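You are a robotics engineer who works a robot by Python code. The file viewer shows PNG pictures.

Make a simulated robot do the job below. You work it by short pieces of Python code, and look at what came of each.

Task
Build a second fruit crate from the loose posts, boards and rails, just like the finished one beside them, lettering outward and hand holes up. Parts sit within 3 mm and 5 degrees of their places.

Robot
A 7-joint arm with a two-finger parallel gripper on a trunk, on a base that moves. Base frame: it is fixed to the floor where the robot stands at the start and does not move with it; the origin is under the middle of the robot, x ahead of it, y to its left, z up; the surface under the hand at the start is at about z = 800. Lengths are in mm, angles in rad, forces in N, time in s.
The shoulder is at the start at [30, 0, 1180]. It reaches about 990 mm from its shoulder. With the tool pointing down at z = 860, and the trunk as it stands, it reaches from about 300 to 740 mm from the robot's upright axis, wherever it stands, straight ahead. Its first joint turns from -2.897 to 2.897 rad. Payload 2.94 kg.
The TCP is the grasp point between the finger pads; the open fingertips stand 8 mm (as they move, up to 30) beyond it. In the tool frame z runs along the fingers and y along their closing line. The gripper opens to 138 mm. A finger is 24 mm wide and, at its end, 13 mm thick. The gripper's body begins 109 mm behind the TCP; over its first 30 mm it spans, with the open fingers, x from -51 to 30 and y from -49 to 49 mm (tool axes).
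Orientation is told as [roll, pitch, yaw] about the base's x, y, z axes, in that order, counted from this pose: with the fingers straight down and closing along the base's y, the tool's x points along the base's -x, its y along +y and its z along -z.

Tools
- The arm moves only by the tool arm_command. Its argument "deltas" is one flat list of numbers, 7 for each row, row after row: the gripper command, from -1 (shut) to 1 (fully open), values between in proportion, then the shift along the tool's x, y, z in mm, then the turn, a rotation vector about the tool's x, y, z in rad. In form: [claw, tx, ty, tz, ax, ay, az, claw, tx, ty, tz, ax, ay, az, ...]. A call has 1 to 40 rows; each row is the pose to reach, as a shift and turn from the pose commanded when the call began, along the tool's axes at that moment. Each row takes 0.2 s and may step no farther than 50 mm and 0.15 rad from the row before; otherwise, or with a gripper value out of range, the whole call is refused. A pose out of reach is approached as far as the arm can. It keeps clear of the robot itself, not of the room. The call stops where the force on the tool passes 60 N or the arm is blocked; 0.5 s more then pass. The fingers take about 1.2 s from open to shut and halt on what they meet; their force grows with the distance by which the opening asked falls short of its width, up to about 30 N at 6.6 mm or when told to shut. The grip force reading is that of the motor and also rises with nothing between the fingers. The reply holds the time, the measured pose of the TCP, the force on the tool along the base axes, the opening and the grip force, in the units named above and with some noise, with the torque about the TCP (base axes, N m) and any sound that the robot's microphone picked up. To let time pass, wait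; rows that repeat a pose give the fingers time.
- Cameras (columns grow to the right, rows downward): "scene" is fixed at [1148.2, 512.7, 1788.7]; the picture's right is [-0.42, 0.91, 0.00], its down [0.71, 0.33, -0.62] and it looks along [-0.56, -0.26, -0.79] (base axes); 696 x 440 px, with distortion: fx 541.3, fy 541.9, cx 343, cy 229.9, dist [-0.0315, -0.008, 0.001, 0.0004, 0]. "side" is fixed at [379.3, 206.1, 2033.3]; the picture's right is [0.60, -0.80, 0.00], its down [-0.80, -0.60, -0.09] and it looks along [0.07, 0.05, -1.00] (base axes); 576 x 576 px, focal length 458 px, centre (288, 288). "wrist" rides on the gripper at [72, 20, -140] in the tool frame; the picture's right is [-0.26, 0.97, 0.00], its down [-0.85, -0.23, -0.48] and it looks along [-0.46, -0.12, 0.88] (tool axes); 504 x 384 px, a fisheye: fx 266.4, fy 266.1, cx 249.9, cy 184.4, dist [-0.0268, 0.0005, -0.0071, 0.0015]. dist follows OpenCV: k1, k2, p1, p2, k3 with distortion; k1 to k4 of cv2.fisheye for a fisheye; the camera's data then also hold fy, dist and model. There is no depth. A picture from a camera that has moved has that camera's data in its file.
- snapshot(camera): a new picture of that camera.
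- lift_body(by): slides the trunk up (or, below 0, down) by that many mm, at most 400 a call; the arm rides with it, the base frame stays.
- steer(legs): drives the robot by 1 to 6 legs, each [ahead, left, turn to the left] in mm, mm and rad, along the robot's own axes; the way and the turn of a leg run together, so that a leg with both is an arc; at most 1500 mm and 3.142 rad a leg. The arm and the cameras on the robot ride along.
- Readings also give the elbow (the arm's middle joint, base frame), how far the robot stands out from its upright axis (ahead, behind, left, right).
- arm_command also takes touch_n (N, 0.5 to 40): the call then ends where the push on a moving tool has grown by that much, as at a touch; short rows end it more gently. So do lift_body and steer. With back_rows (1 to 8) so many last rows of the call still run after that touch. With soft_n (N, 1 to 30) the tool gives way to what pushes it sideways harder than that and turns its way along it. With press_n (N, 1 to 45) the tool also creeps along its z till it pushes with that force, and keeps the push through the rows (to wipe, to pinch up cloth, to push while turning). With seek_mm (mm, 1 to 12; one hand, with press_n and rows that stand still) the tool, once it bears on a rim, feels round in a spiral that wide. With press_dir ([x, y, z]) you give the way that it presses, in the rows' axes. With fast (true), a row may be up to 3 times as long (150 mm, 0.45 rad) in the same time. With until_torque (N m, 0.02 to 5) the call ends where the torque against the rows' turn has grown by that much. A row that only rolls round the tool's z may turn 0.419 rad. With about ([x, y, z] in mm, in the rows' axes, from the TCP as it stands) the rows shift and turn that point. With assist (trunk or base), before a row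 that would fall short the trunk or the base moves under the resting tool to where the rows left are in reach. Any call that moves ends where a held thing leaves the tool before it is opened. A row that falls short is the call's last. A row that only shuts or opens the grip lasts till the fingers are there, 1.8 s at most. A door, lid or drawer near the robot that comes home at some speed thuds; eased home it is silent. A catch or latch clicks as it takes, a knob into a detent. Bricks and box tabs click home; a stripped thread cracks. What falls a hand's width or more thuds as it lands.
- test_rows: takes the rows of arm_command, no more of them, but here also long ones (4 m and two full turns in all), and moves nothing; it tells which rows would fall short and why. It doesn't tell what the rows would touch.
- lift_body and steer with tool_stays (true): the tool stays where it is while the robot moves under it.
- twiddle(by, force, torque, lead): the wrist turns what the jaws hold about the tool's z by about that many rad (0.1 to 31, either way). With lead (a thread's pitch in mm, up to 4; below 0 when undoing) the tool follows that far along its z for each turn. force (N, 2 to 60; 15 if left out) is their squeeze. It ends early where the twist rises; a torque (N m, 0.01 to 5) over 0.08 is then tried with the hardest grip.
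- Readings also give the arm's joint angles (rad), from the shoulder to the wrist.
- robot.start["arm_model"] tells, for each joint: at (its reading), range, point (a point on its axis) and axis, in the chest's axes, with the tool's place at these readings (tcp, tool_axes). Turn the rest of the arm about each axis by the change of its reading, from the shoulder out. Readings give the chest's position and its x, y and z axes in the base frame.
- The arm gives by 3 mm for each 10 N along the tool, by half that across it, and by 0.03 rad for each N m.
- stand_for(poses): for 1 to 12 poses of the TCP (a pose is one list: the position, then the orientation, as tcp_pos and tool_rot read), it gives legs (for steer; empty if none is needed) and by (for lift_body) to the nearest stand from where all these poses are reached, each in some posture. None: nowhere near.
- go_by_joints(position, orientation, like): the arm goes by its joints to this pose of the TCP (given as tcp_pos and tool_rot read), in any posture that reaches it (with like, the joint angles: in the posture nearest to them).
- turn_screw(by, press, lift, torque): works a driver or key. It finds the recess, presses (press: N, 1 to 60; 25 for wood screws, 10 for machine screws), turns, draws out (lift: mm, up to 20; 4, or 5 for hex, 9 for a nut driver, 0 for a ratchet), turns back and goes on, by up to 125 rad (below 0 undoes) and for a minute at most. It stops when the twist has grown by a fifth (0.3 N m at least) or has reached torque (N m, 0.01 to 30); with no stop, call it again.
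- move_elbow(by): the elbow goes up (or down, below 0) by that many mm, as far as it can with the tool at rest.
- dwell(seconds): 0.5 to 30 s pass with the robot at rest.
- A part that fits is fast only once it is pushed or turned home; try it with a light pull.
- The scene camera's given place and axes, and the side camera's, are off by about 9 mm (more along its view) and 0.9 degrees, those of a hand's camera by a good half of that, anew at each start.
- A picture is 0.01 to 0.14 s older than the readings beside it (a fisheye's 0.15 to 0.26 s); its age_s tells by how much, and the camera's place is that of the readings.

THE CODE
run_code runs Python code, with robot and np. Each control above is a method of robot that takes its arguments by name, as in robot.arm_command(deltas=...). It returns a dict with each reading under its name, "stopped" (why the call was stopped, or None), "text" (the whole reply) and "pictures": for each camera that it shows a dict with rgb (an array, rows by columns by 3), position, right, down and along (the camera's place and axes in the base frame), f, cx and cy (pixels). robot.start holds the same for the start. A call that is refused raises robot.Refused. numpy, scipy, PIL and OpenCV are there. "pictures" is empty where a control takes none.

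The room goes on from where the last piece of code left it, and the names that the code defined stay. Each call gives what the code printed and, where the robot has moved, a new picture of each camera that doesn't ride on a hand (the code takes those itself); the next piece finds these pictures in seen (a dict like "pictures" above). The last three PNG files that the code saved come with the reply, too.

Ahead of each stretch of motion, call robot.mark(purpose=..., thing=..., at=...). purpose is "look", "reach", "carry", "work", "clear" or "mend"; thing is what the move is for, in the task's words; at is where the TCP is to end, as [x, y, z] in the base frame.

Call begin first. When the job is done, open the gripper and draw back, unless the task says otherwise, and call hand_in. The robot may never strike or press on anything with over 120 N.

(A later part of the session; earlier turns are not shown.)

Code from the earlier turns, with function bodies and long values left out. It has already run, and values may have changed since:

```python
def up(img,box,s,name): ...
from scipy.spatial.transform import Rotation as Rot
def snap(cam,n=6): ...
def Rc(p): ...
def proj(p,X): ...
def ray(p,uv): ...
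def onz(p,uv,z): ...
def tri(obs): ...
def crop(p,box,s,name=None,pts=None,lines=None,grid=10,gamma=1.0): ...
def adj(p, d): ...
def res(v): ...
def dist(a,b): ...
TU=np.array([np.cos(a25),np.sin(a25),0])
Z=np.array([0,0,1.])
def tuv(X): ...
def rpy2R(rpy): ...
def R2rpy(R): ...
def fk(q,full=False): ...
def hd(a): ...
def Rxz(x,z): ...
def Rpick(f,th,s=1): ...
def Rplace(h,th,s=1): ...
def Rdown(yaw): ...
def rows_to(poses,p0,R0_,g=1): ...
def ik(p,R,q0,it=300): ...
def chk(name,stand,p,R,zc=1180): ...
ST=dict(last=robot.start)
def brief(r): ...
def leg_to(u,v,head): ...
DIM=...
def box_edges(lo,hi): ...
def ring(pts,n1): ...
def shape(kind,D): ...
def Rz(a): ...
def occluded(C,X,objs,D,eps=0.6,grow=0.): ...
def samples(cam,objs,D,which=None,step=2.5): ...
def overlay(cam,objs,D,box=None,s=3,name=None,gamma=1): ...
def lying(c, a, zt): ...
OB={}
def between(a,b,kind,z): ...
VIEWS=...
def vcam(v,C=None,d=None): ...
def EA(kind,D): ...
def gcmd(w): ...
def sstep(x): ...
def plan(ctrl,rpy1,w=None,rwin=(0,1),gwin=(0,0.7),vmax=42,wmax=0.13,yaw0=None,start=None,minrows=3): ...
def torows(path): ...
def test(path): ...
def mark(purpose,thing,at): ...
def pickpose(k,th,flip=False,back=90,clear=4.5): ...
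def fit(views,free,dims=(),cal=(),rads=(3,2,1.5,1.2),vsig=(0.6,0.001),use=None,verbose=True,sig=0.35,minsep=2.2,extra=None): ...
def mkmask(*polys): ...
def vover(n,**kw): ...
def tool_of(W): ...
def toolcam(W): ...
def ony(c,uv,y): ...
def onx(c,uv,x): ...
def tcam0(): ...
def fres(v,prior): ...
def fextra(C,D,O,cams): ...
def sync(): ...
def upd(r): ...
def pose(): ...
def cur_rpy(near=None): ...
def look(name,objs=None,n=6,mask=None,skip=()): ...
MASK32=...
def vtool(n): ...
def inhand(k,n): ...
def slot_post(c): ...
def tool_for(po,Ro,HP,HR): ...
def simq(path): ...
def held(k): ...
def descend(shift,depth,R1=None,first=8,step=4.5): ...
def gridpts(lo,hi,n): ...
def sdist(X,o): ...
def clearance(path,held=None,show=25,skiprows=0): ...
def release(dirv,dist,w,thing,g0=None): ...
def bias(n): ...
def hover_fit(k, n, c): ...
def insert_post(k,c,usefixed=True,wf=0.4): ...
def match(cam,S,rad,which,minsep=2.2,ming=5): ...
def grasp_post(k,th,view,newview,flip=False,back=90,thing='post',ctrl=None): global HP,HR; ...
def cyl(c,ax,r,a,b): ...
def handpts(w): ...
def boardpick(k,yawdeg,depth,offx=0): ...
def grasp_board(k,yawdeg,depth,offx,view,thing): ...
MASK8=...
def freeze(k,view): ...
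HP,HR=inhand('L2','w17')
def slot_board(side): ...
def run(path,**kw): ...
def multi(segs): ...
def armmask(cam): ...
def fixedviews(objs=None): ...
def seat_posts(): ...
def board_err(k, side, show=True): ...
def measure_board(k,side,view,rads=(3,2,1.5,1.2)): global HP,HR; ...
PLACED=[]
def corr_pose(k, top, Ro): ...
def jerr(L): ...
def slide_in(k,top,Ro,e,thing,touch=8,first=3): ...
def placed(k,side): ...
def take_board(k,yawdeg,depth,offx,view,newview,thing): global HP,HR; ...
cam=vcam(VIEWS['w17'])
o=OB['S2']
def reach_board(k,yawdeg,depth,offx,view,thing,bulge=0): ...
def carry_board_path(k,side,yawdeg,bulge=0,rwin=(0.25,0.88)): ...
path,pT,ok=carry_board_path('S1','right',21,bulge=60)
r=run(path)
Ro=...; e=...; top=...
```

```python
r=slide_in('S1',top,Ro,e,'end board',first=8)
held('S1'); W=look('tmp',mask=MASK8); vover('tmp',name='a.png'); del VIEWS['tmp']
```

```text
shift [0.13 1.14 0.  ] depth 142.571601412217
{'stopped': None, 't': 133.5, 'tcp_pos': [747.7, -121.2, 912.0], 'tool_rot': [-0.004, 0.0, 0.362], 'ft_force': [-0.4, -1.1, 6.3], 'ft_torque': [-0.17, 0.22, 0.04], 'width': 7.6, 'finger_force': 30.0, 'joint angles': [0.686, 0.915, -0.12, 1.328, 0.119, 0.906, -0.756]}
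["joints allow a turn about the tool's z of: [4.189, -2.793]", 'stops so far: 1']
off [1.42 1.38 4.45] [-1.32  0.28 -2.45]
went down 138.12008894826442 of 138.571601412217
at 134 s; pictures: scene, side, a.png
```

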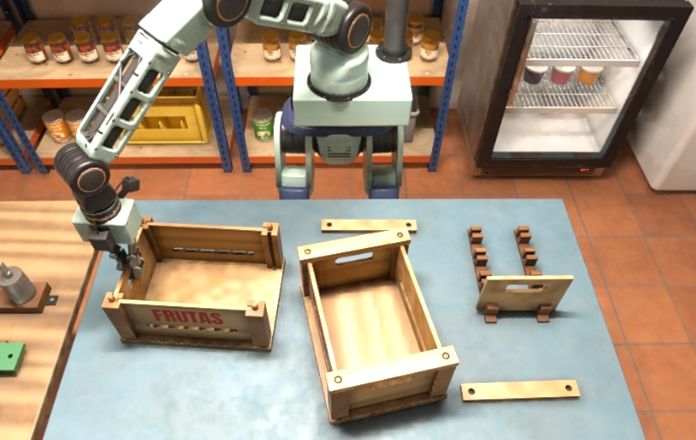

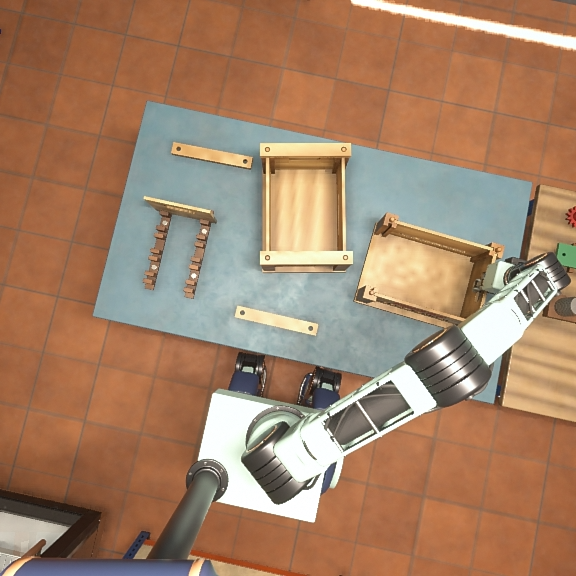

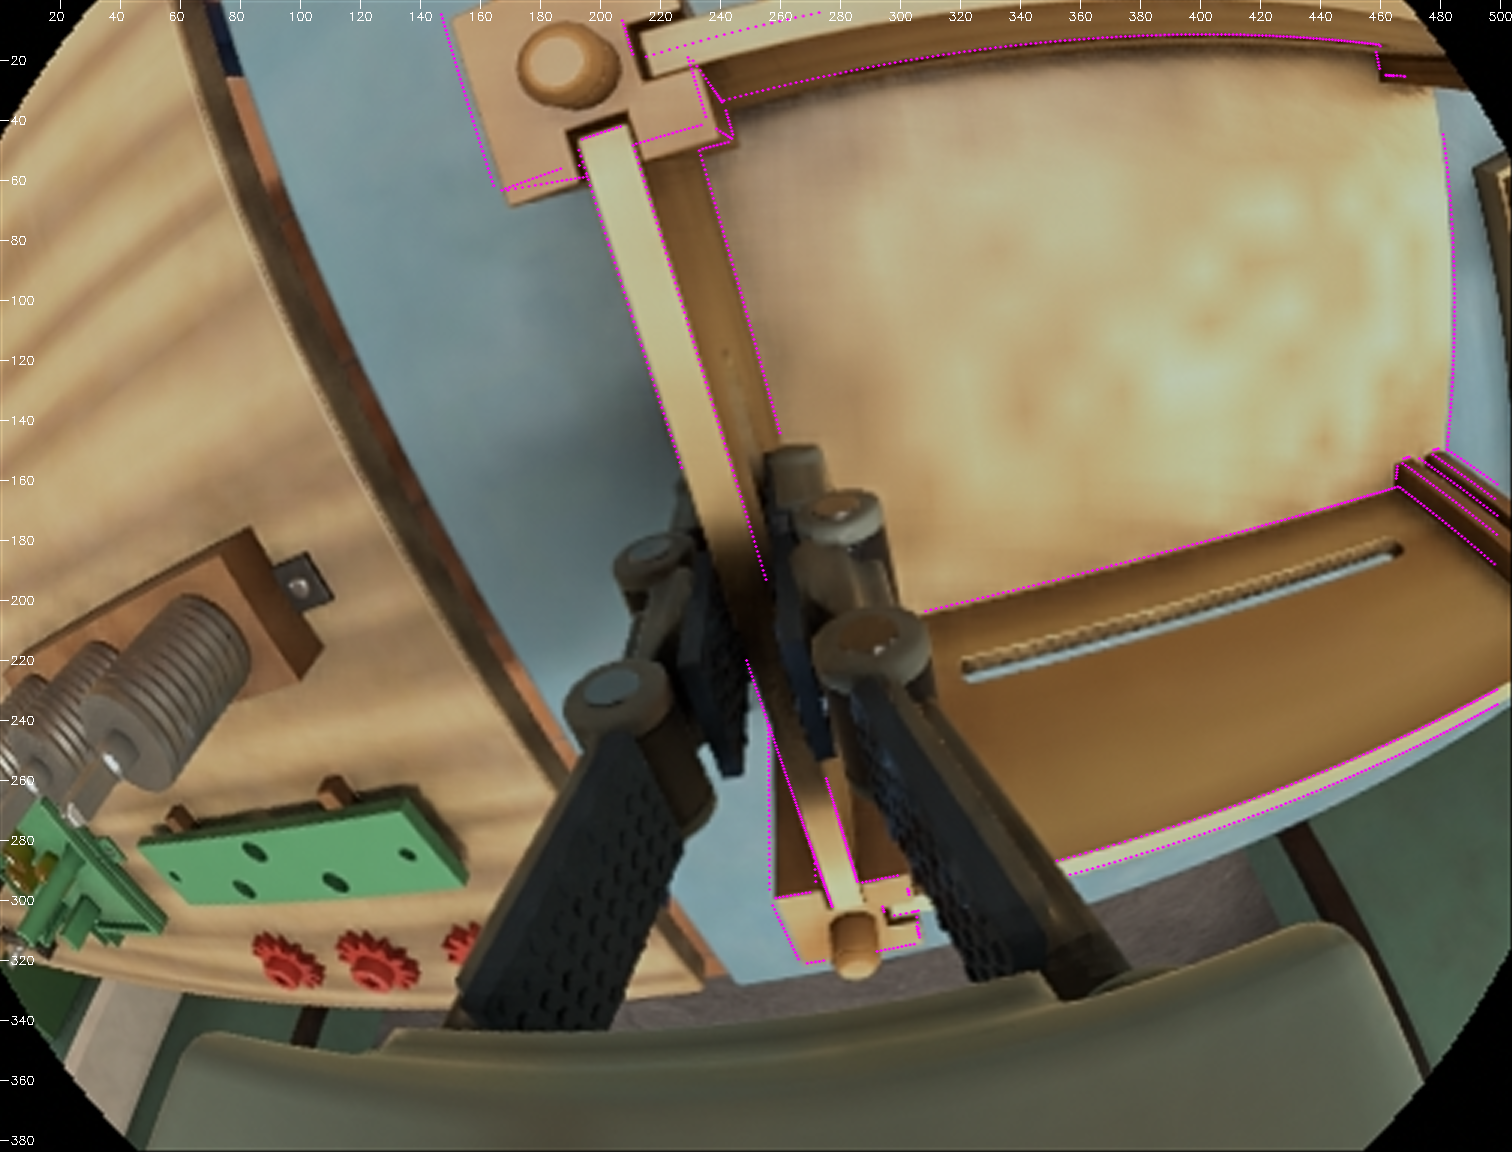

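```python
placed('S1','right')
release(Z,74,34,'end board')
reach_board('S2',115,55,0,'w27','end board',bulge=20)
```

```text
{'stopped': None, 't': 135.9, 'tcp_pos': [748.1, -122.1, 982.1], 'tool_rot': [-0.006, -0.001, 0.362], 'ft_force': [-0.1, 0.1, -0.3], 'ft_torque': [-0.02, 0.02, -0.01], 'width': 33.6, 'finger_force': 0.2, 'joint angles': [0.682, 0.803, -0.129, 1.311, 0.105, 1.03, -0.749]}
["joints allow a turn about the tool's z of: [4.189, -2.793]", 'stops so far: 1']
off [-0.14 -0.66 -2.91] [-1.32 -1.25  2.94]
('fing', 'S2') [(21, 20), (22, 20), (23, 20), (24, 13)]
q end [-0.46  0.95  0.32  1.33 -0.33  0.91 -0.71] q min [-0.46  0.41 -0.13  1.31 -0.33  0.87 -0.88] q max [ 0.67  0.95  0.36  1.86  0.1   1.05 -0.71]
24 rows: every row is in reach
{'stopped': None, 't': 140.8, 'tcp_pos': [451.5, 598.9, 972.3], 'tool_rot': [0.0, -0.003, 2.01], 'ft_force': [-0.6, -0.4, -0.7], 'ft_torque': [-0.01, 0.01, 0.0], 'width': 33.6, 'finger_force': 0.1, 'joint angles': [-0.438, 0.84, 0.356, 1.326, -0.305, 1.028, -0.724]}
['mean force: [0.22, -0.16, -0.09]', "joints allow a turn about the tool's z of: [4.363, -2.618]", 'stops so far: 1']
off [-3.14  1.04  0.41] [2.79 0.6  0.31]
w27 S2 235 0.15|r2 231 0.11 [-0.22 -0.81 -1.01  3.69  1.81 -0.56]
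[ 0.22 -1.69  0.21]
at 141 s; pictures: scene, side, a.png
```

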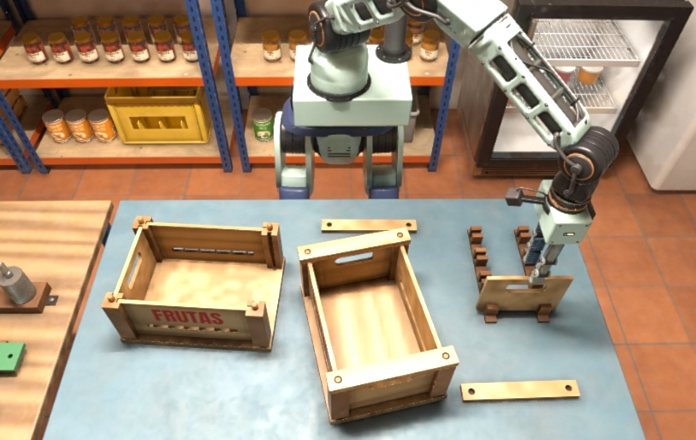

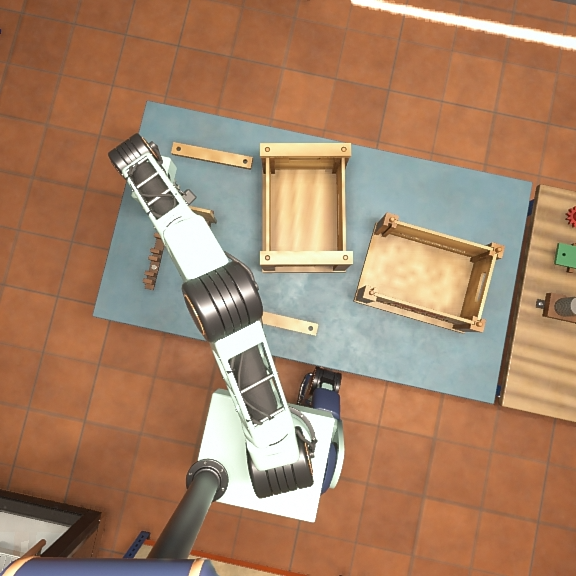

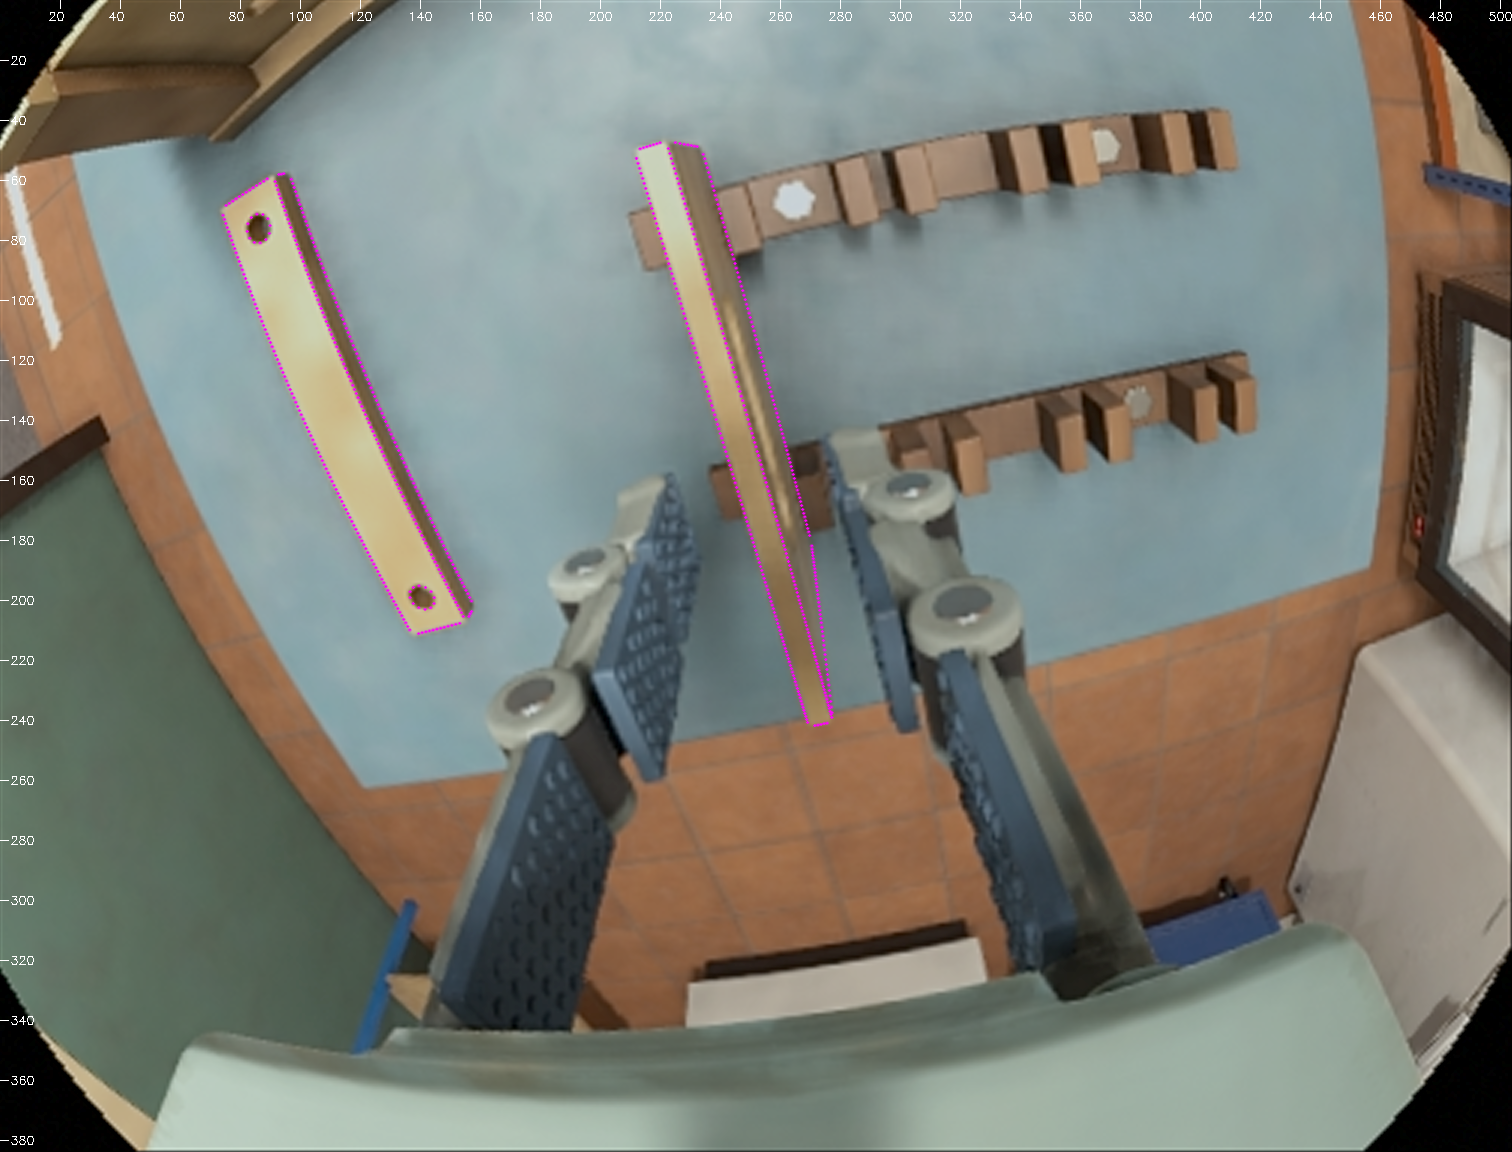

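```python
take_board('S2',115,55,0,'w27','w28','end board')
path,pT,ok=carry_board_path('S2','left',21,bulge=0,rwin=(0.2,0.85))
if ok and abs(ST['last']['width']-7.5)<1:
    mark('carry','end board',pT); r=run(path); held('S2')
    if not r['stopped']:
        W=look('w29',mask=MASK8)
        top,Ro,e,rot=measure_board('S2','left','w29',rads=(4,3,2,1.5))
        vover('w29',name='a.png',gamma=1); vover('sct',box=(200,170,340,360),s=7,name='b.png');
```

```text
('fing', 'S2') [(0, 13), (1, 13), (2, 13), (3, 13), (4, 13)]
q end [-0.46  0.95  0.33  1.32 -0.34  0.92 -0.71] q min [-0.46  0.86  0.33  1.32 -0.34  0.92 -0.72] q max [-0.44  0.95  0.35  1.33 -0.31  1.01 -0.71]
7 rows: every row is in reach
{'stopped': None, 't': 143.0, 'tcp_pos': [453.7, 599.8, 901.2], 'tool_rot': [0.0, -0.003, 2.01], 'ft_force': [-0.9, 0.5, -0.6], 'ft_torque': [0.0, 0.02, -0.02], 'width': 7.5, 'finger_force': 30.3, 'joint angles': [-0.452, 0.951, 0.328, 1.33, -0.335, 0.911, -0.712]}
['mean force: [0.37, 0.16, -0.1]', "joints allow a turn about the tool's z of: [4.363, -2.618]", 'stops so far: 1']
off [1.36 1.55 1.63] [2.79 1.2  0.71]
w28 S2 74 0.20|r2 271 0.08 [ 0.84 -1.93 -0.83  1.6   0.98  0.27]
S2 [453.64 600.74 809.07] yaw 115.16 z-axis [-0.0086, -0.0073, 0.9999] +- [0.26 0.36 0.25 2.5  2.44 2.17]
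[-0.12  0.8  93.41] [[-1.0, 0.0023, 0.0012], [0.0023, 0.9999, 0.0122], [-0.0012, 0.0122, -0.9999]]
('held', 'table') [(0, 27)]
('held', 'rack') [(0, -9), (1, 26)]
('held', 'B') [(17, 17), (18, 7), (19, 7), (20, 7)]
('held', 'C') [(17, 17), (18, 7), (19, 7), (20, 7)]
('held', 'L1') [(18, 23), (19, 23), (20, 23)]
('held', 'L2') [(18, 23), (19, 23), (20, 23)]
q end [ 0.27  0.41 -0.08  1.78  0.05  0.96 -0.29] q min [-0.45  0.3  -0.08  1.31 -0.33  0.95 -0.78] q max [ 0.27  0.93  0.38  1.78  0.05  1.14 -0.26]
21 rows: every row is in reach
[652.46 121.99 911.64] [0.01 0.   0.36] True
{'stopped': None, 't': 147.4, 'tcp_pos': [652.1, 119.5, 1052.8], 'tool_rot': [0.012, 0.002, 0.362], 'ft_force': [0.0, 0.5, -0.8], 'ft_torque': [-0.01, -0.02, 0.0], 'width': 7.5, 'finger_force': 30.0, 'joint angles': [0.272, 0.403, -0.082, 1.782, 0.052, 0.963, -0.298]}
['mean force: [-0.04, -0.21, -0.85]', "joints allow a turn about the tool's z of: [4.014, -3.665]", 'stops so far: 1']
off [-0.02 -1.81  1.01] [-0.55 -2.13 -1.85]
plate [ 0.17 -0.43  0.  ] 20.730629542916603
board bottom - post tops (along, across, up) [-2.14 -2.18 21.73] rot mrad [-2.07  0.4  -1.46] post gap 185.90333451196918
sct A 57 0.22|B 45 0.14|C 52 0.11|D 58 0.12|L1 102 0.27|L2 148 0.22|S1 78 0.41|S2 47 0.16|mrF 169 0.28|mrN 157 0.22|plate 107 0.22 
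sdt A 41 0.21|B 1 0.22|C 1 0.05|D 26 0.17|L1 37 0.41|L2 28 0.11|S1 79 0.39|mrF 72 0.05|mrN 73 0.06|plate 3 0.78 
w29 A 78 0.21|C 24 0.20|D 77 0.12|L1 178 0.42|L2 114 0.11|S1 127 0.10|S2 90 0.21|mrF 188 0.15|mrN 222 0.09|plate 100 0.20 [-0.64 -0.04 -0.98  2.37 -1.65  0.27]
A [832.9  -91.66 818.25] yaw 110.72 z-axis [0.0034, 0.0034, 1.0] +- [0.21 0.2  2.05 2.01 6.9 ]
B [738.6  156.93 818.25] yaw -158.13 z-axis [-0.0021, 0.0022, 1.0] +- [0.28 0.26 2.61 2.62 9.34]
C [565.11  90.91 818.25] yaw -68.94 z-axis [-0.0005, 0.0034, 1.0] +- [0.24 0.22 2.28 2.22 6.68]
D [ 659.38 -157.8   818.25] yaw 20.83 z-axis [0.0006, 0.0021, 1.0] +- [0.18 0.21 2.08 1.75 6.53]
S2 [651.99 120.75 958.89] yaw 20.42 z-axis [-0.0044, -0.0023, 1.0] +- [0.13 0.11 0.28 1.68 2.95 1.41]
in hand [-1.01  0.38 93.91] [-0.    3.13  0.02] [0.0069, 0.0097, -0.9999]
board bottom - post tops (along, across, up) [-0.97 -3.38 21.16] rot mrad [ 0.57 -4.9  -6.86] post gap 185.3993296267689
at 147 s; pictures: scene, side, a.png, b.png
```

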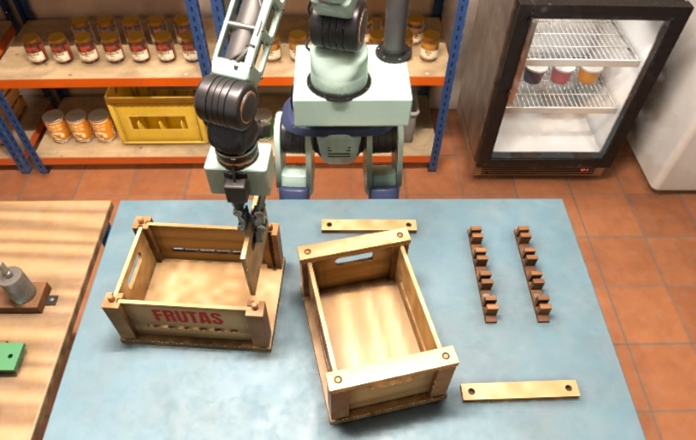

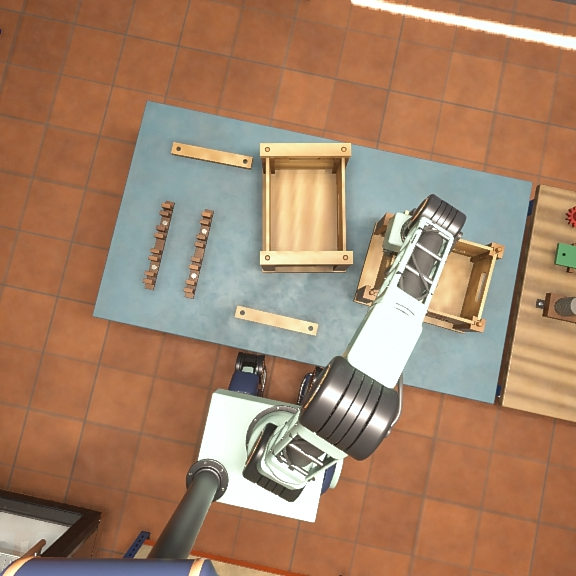

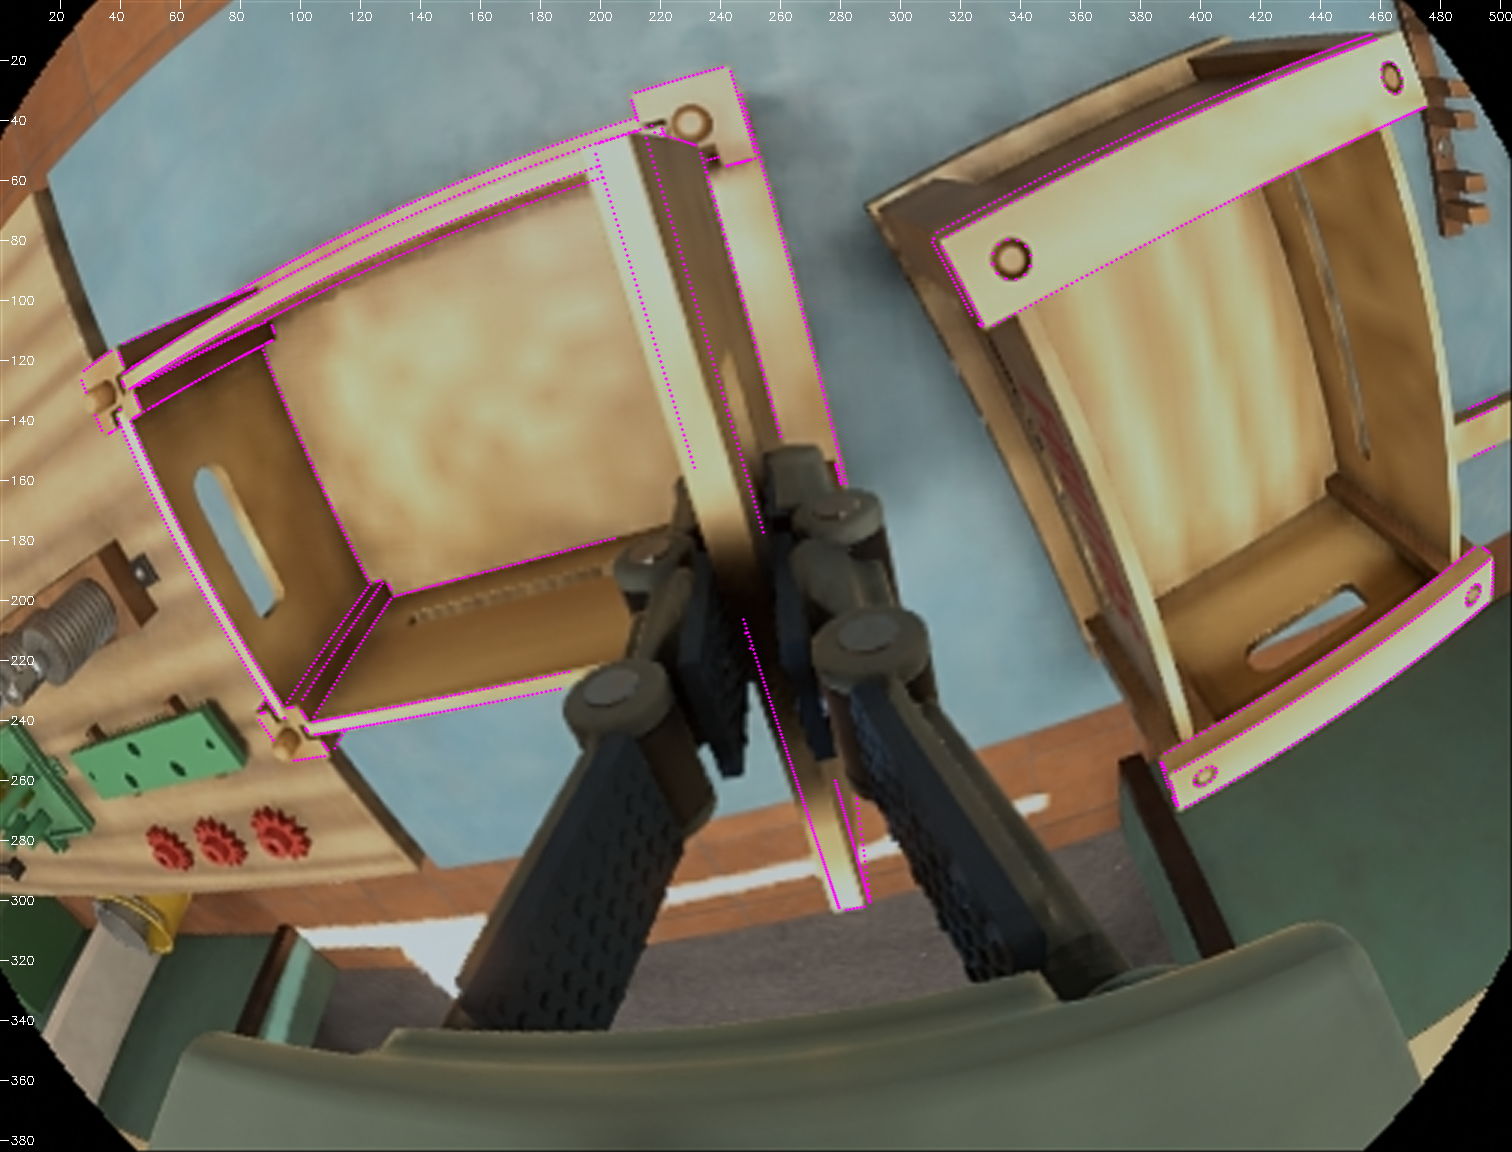

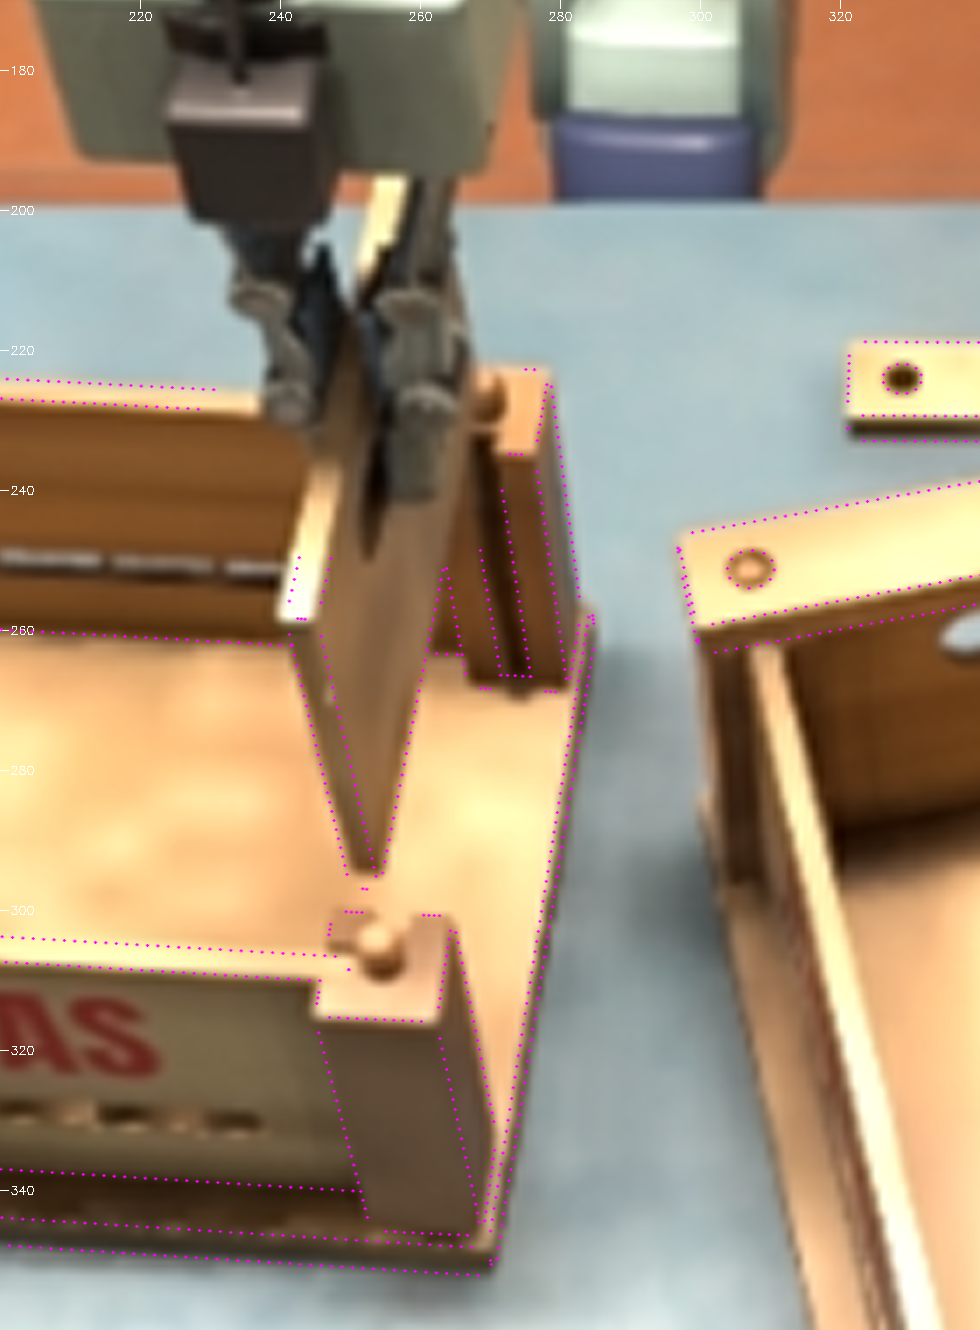

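```python
import inspect
k='S2'; view='w29'
stat=['plate','A','B','C','D','mrN','mrF']+PLACED
seat_posts()
HP=np.array([-0.5,0.4,93.3]); HR=Rot.from_matrix(np.array([[-1,0,0],[0,1,-0.008],[0,-0.008,-1]])).as_matrix()
VIEWS[view]['d'][:]=0
VIEWS[view]['skip']=(k,); fit([view],{},use=stat,vsig=(1.5,0.002),rads=(3,2,1.5,1.2),verbose=True)
p,R=vtool(view); OB[k]=dict(kind=OB[k]['kind'],p=p+R@HP,R=R@HR,pivot=-HR.T@HP+np.array([0,0,-20]))
VIEWS[view]['skip']=(); board_err(k,'left')
vover(view,s=2.5,name='a.png',gamma=0.8)
crop(VIEWS[view]['img'],(0,0,504,384),2.5,name='b.png',gamma=0.8)
```

```text
w29 A 79 0.20|C 28 0.33|D 78 0.16|L1 183 0.30|L2 114 0.10|S1 127 0.09|mrF 188 0.15|mrN 222 0.11|plate 99 0.20 [-0.75 -0.18 -1.09  1.88 -1.91  0.7 ]
board bottom - post tops (along, across, up) [-1.75 -2.58 21.84] rot mrad [18.09  1.52 -3.79] post gap 185.90333451196918
at 147 s; pictures: a.png, b.png
```

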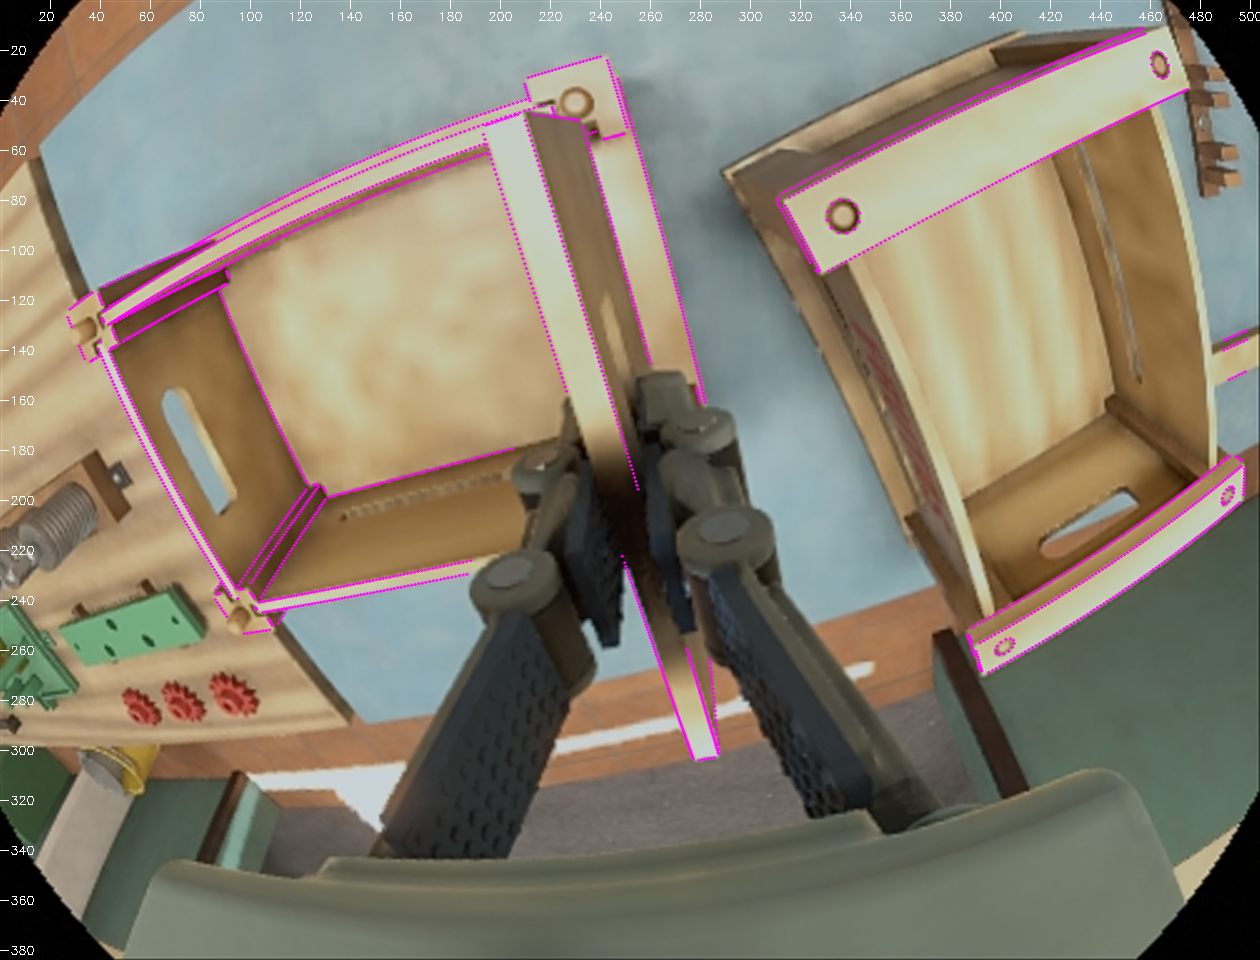

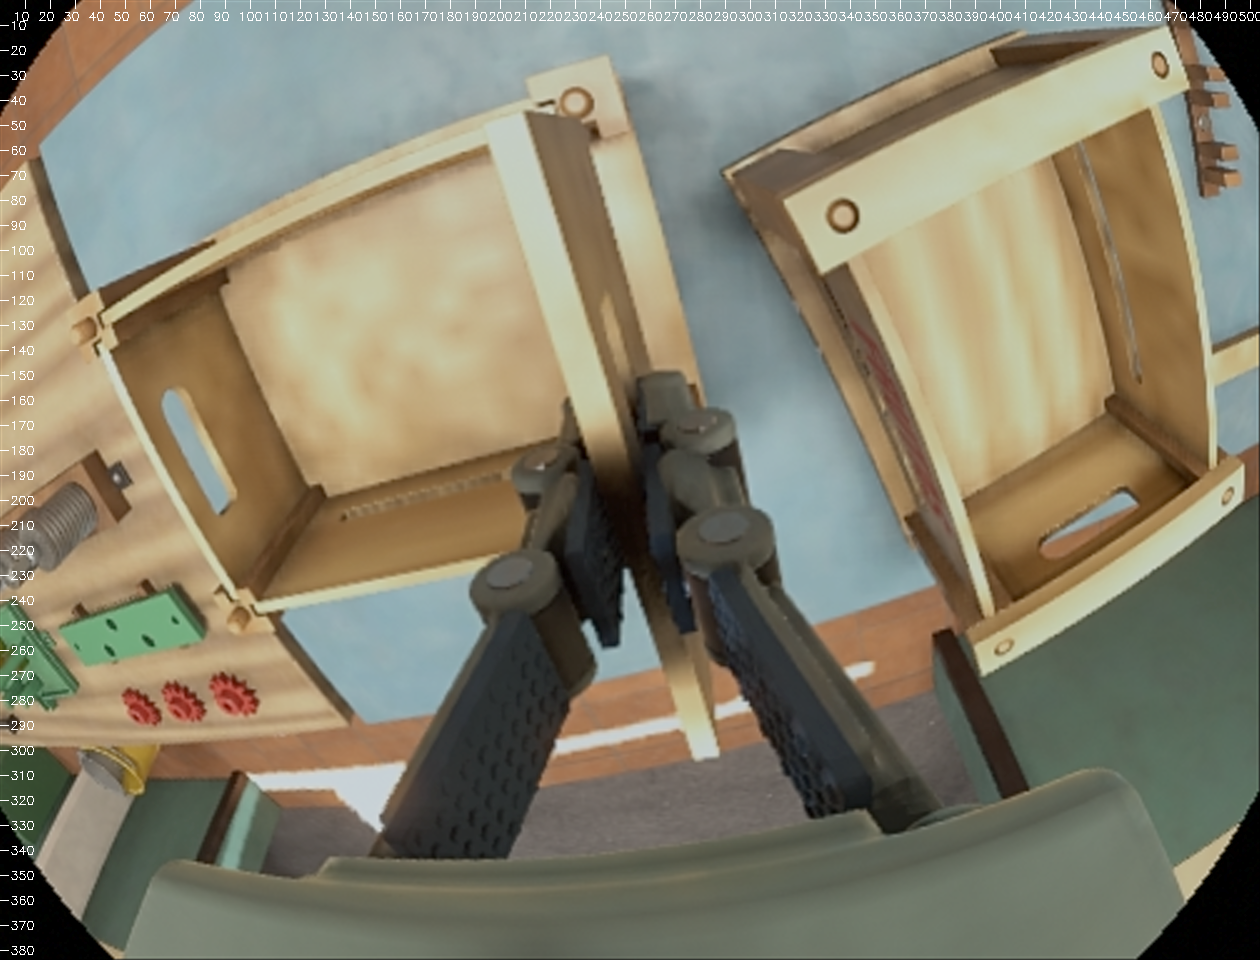

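```python
fr_={x:(0.4,0.4,0,0.004,0.004,0.02) for x in 'ABCD'}; fr_[k]=(1,1,1,0.01,0.01,0.004)
fit(['sct','sdt',view],fr_,use=stat+[k],vsig=(1.5,0.002),rads=(2,1.5,1.2))
HP,HR=inhand(k,view); print('in hand',HP,HR[:,2].round(4).tolist()); top,Ro,e,rot=board_err(k,'left')
vover(view,box=(170,10,310,170),s=7,name='a.png',gamma=0.8)
c=proj(vcam(VIEWS['sct']),np.array([top]))[0].astype(int); vover('sct',box=(c[0]-80,c[1]-90,c[0]+80,c[1]+60),s=7,name='b.png',gamma=0.8)
c=proj(vcam(VIEWS['sdt']),np.array([top]))[0].astype(int); vover('sdt',box=(c[0]-70,c[1]-70,c[0]+70,c[1]+70),s=7,name='c.png',gamma=0.8)
```

```text
sct A 57 0.23|B 45 0.13|C 52 0.13|D 58 0.12|L1 102 0.27|L2 148 0.22|S1 78 0.41|S2 52 0.23|mrF 169 0.28|mrN 157 0.22|plate 107 0.22 
sdt A 41 0.21|B 1 0.33|C 1 0.13|D 26 0.17|L1 37 0.41|L2 28 0.11|S1 79 0.39|mrF 72 0.05|mrN 73 0.06|plate 3 0.78 
w29 A 78 0.21|C 29 0.36|D 77 0.12|L1 178 0.40|L2 114 0.11|S1 127 0.09|S2 210 0.20|mrF 188 0.15|mrN 222 0.08|plate 100 0.18 [-0.48 -0.26 -0.99  1.68 -1.96  0.28]
A [832.91 -91.65 818.25] yaw 110.72 z-axis [0.0034, 0.0032, 1.0] +- [0.21 0.2  2.06 2.01 6.91]
B [738.61 156.93 818.25] yaw -158.14 z-axis [-0.0021, 0.0022, 1.0] +- [0.28 0.26 2.62 2.62 9.38]
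C [564.85  90.75 818.25] yaw -68.80 z-axis [0.0011, 0.0051, 1.0] +- [0.21 0.21 2.21 2.03 6.68]
D [ 659.38 -157.8   818.25] yaw 20.80 z-axis [0.0002, 0.0022, 1.0] +- [0.18 0.21 2.08 1.75 6.54]
S2 [650.78 120.51 959.66] yaw 20.47 z-axis [0.0106, -0.0135, 0.9999] +- [0.12 0.09 0.25 1.55 2.5  0.8 ]
in hand [ 0.2  0.5 93.1] [-0.0038, -0.0066, -1.0]
board bottom - post tops (along, across, up) [-2.17 -3.21 21.94] rot mrad [16.42  5.17 -5.6 ] post gap 185.46251640378605
at 147 s; pictures: a.png, b.png, c.png
```

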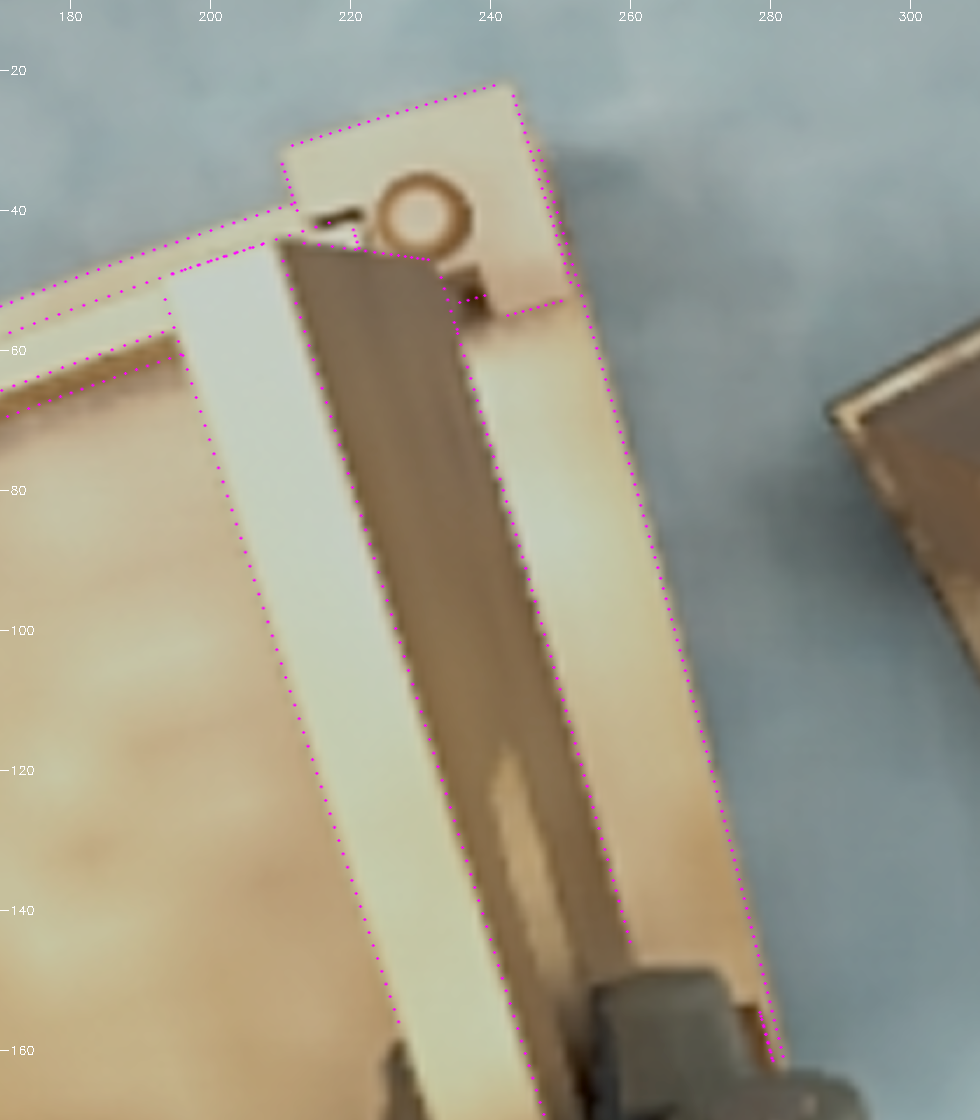

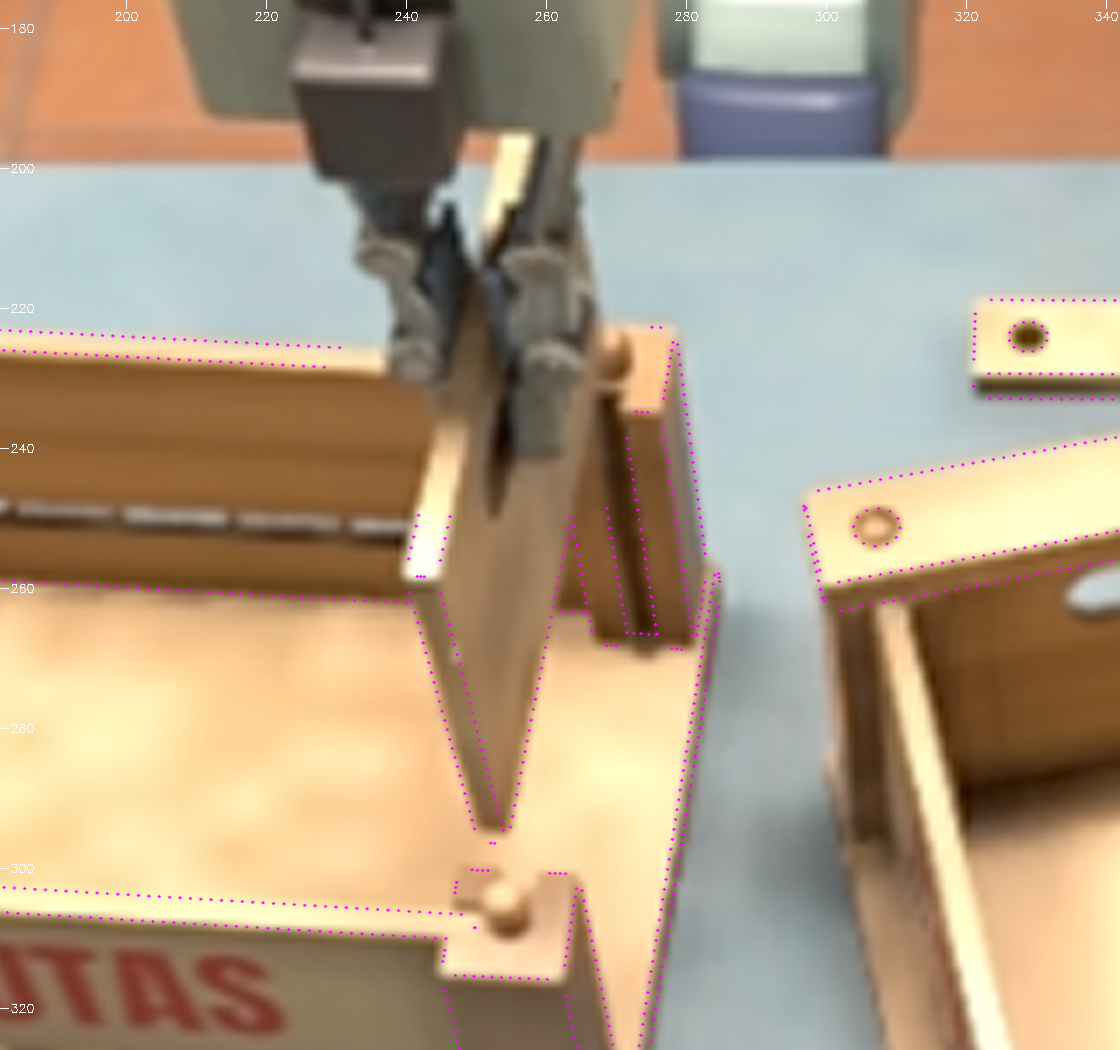

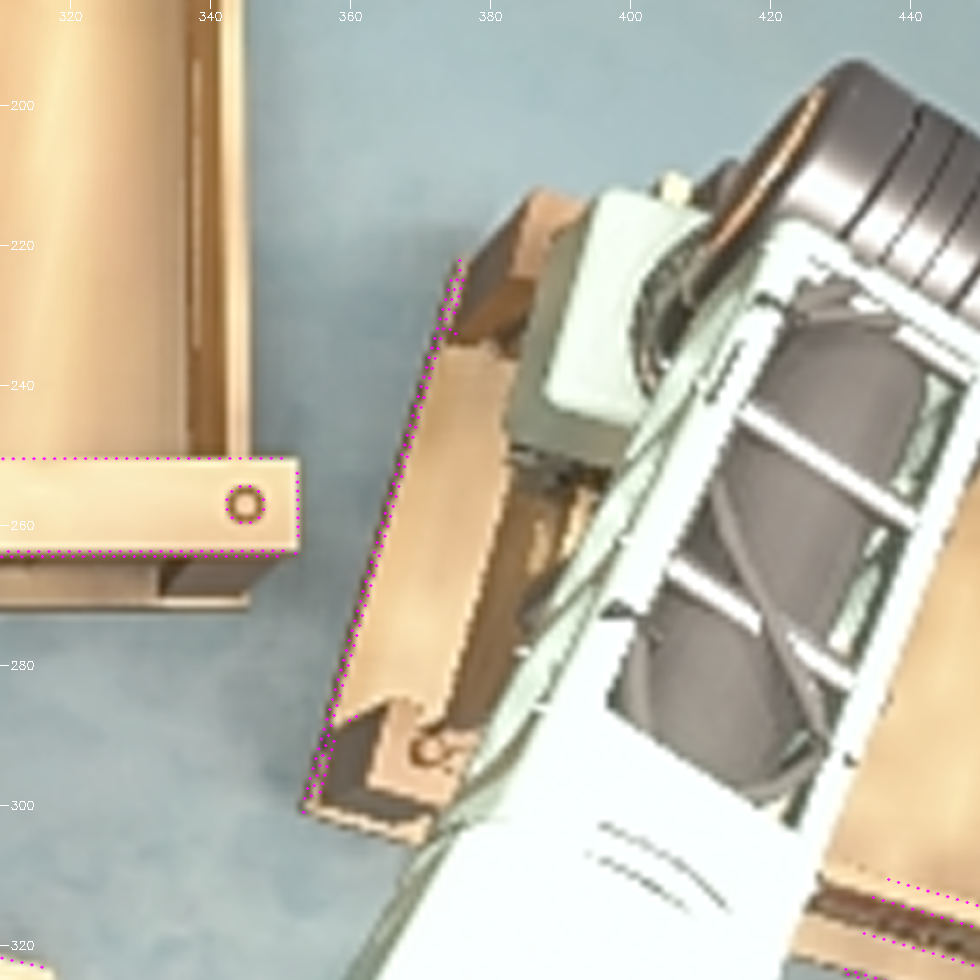

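```python
r=slide_in('S2',top,Ro,e,'end board',first=10)
print(r['text'])
```

```text
shift [-0.1   5.03  0.  ] depth 145.41594323312123
{'stopped': "stopped in row 30: the force on the tool changed by as much as was asked; the commanded pose now lies on the row's line, as far along as the tool got", 't': 154.2, 'tcp_pos': [650.3, 124.9, 912.4], 'tool_rot': [-0.007, 0.0, 0.371], 'ft_force': [0.1, 0.1, 0.2], 'ft_torque': [0.05, -0.1, -0.02], 'width': 7.5, 'finger_force': 29.8, 'joint angles': [0.269, 0.644, -0.065, 1.869, 0.056, 0.628, -0.293]}
["joints allow a turn about the tool's z of: [4.014, -3.665]", 'stops so far: 1', "stopped in row 30: the force on the tool changed by as much as was asked; the commanded pose now lies on the row's line, as far along as the tool got"]
off [ 0.56 -1.89  4.83] [-4.73  4.72  3.23]
went down 140.5845141923371 of 141.41594323312123
t: 154.2
tcp_pos: [650.3, 124.9, 912.4]
tool_rot: [-0.007, 0.0, 0.371]
ft_force: [0.1, 0.1, 0.2]
ft_torque: [0.05, -0.1, -0.02]
width: 7.5
finger_force: 29.8
joint angles: [0.269, 0.644, -0.065, 1.869, 0.056, 0.628, -0.293]
elbow: [418.5, 108.1, 1447.8]
joints allow a turn about the tool's z of: [4.014, -3.665]
trunk travel left (down, up): [-400.0, 54.0]
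robot x, y, heading: [148.6, 56.0, 0.442]
stands out: [535.0, 283.0, 283.0, 283.0]
chest position: [150.5, 54.3, 1179.6]
chest axes: [[0.9042, 0.4271, 0.0001], [-0.4271, 0.9042, 0.0], [-0.0001, 0.0, 1.0]]
stops so far: 1
stopped in row 30: the force on the tool changed by as much as was asked; the commanded pose now lies on the row's line, as far along as the tool got
at 154 s; pictures: scene, side
```

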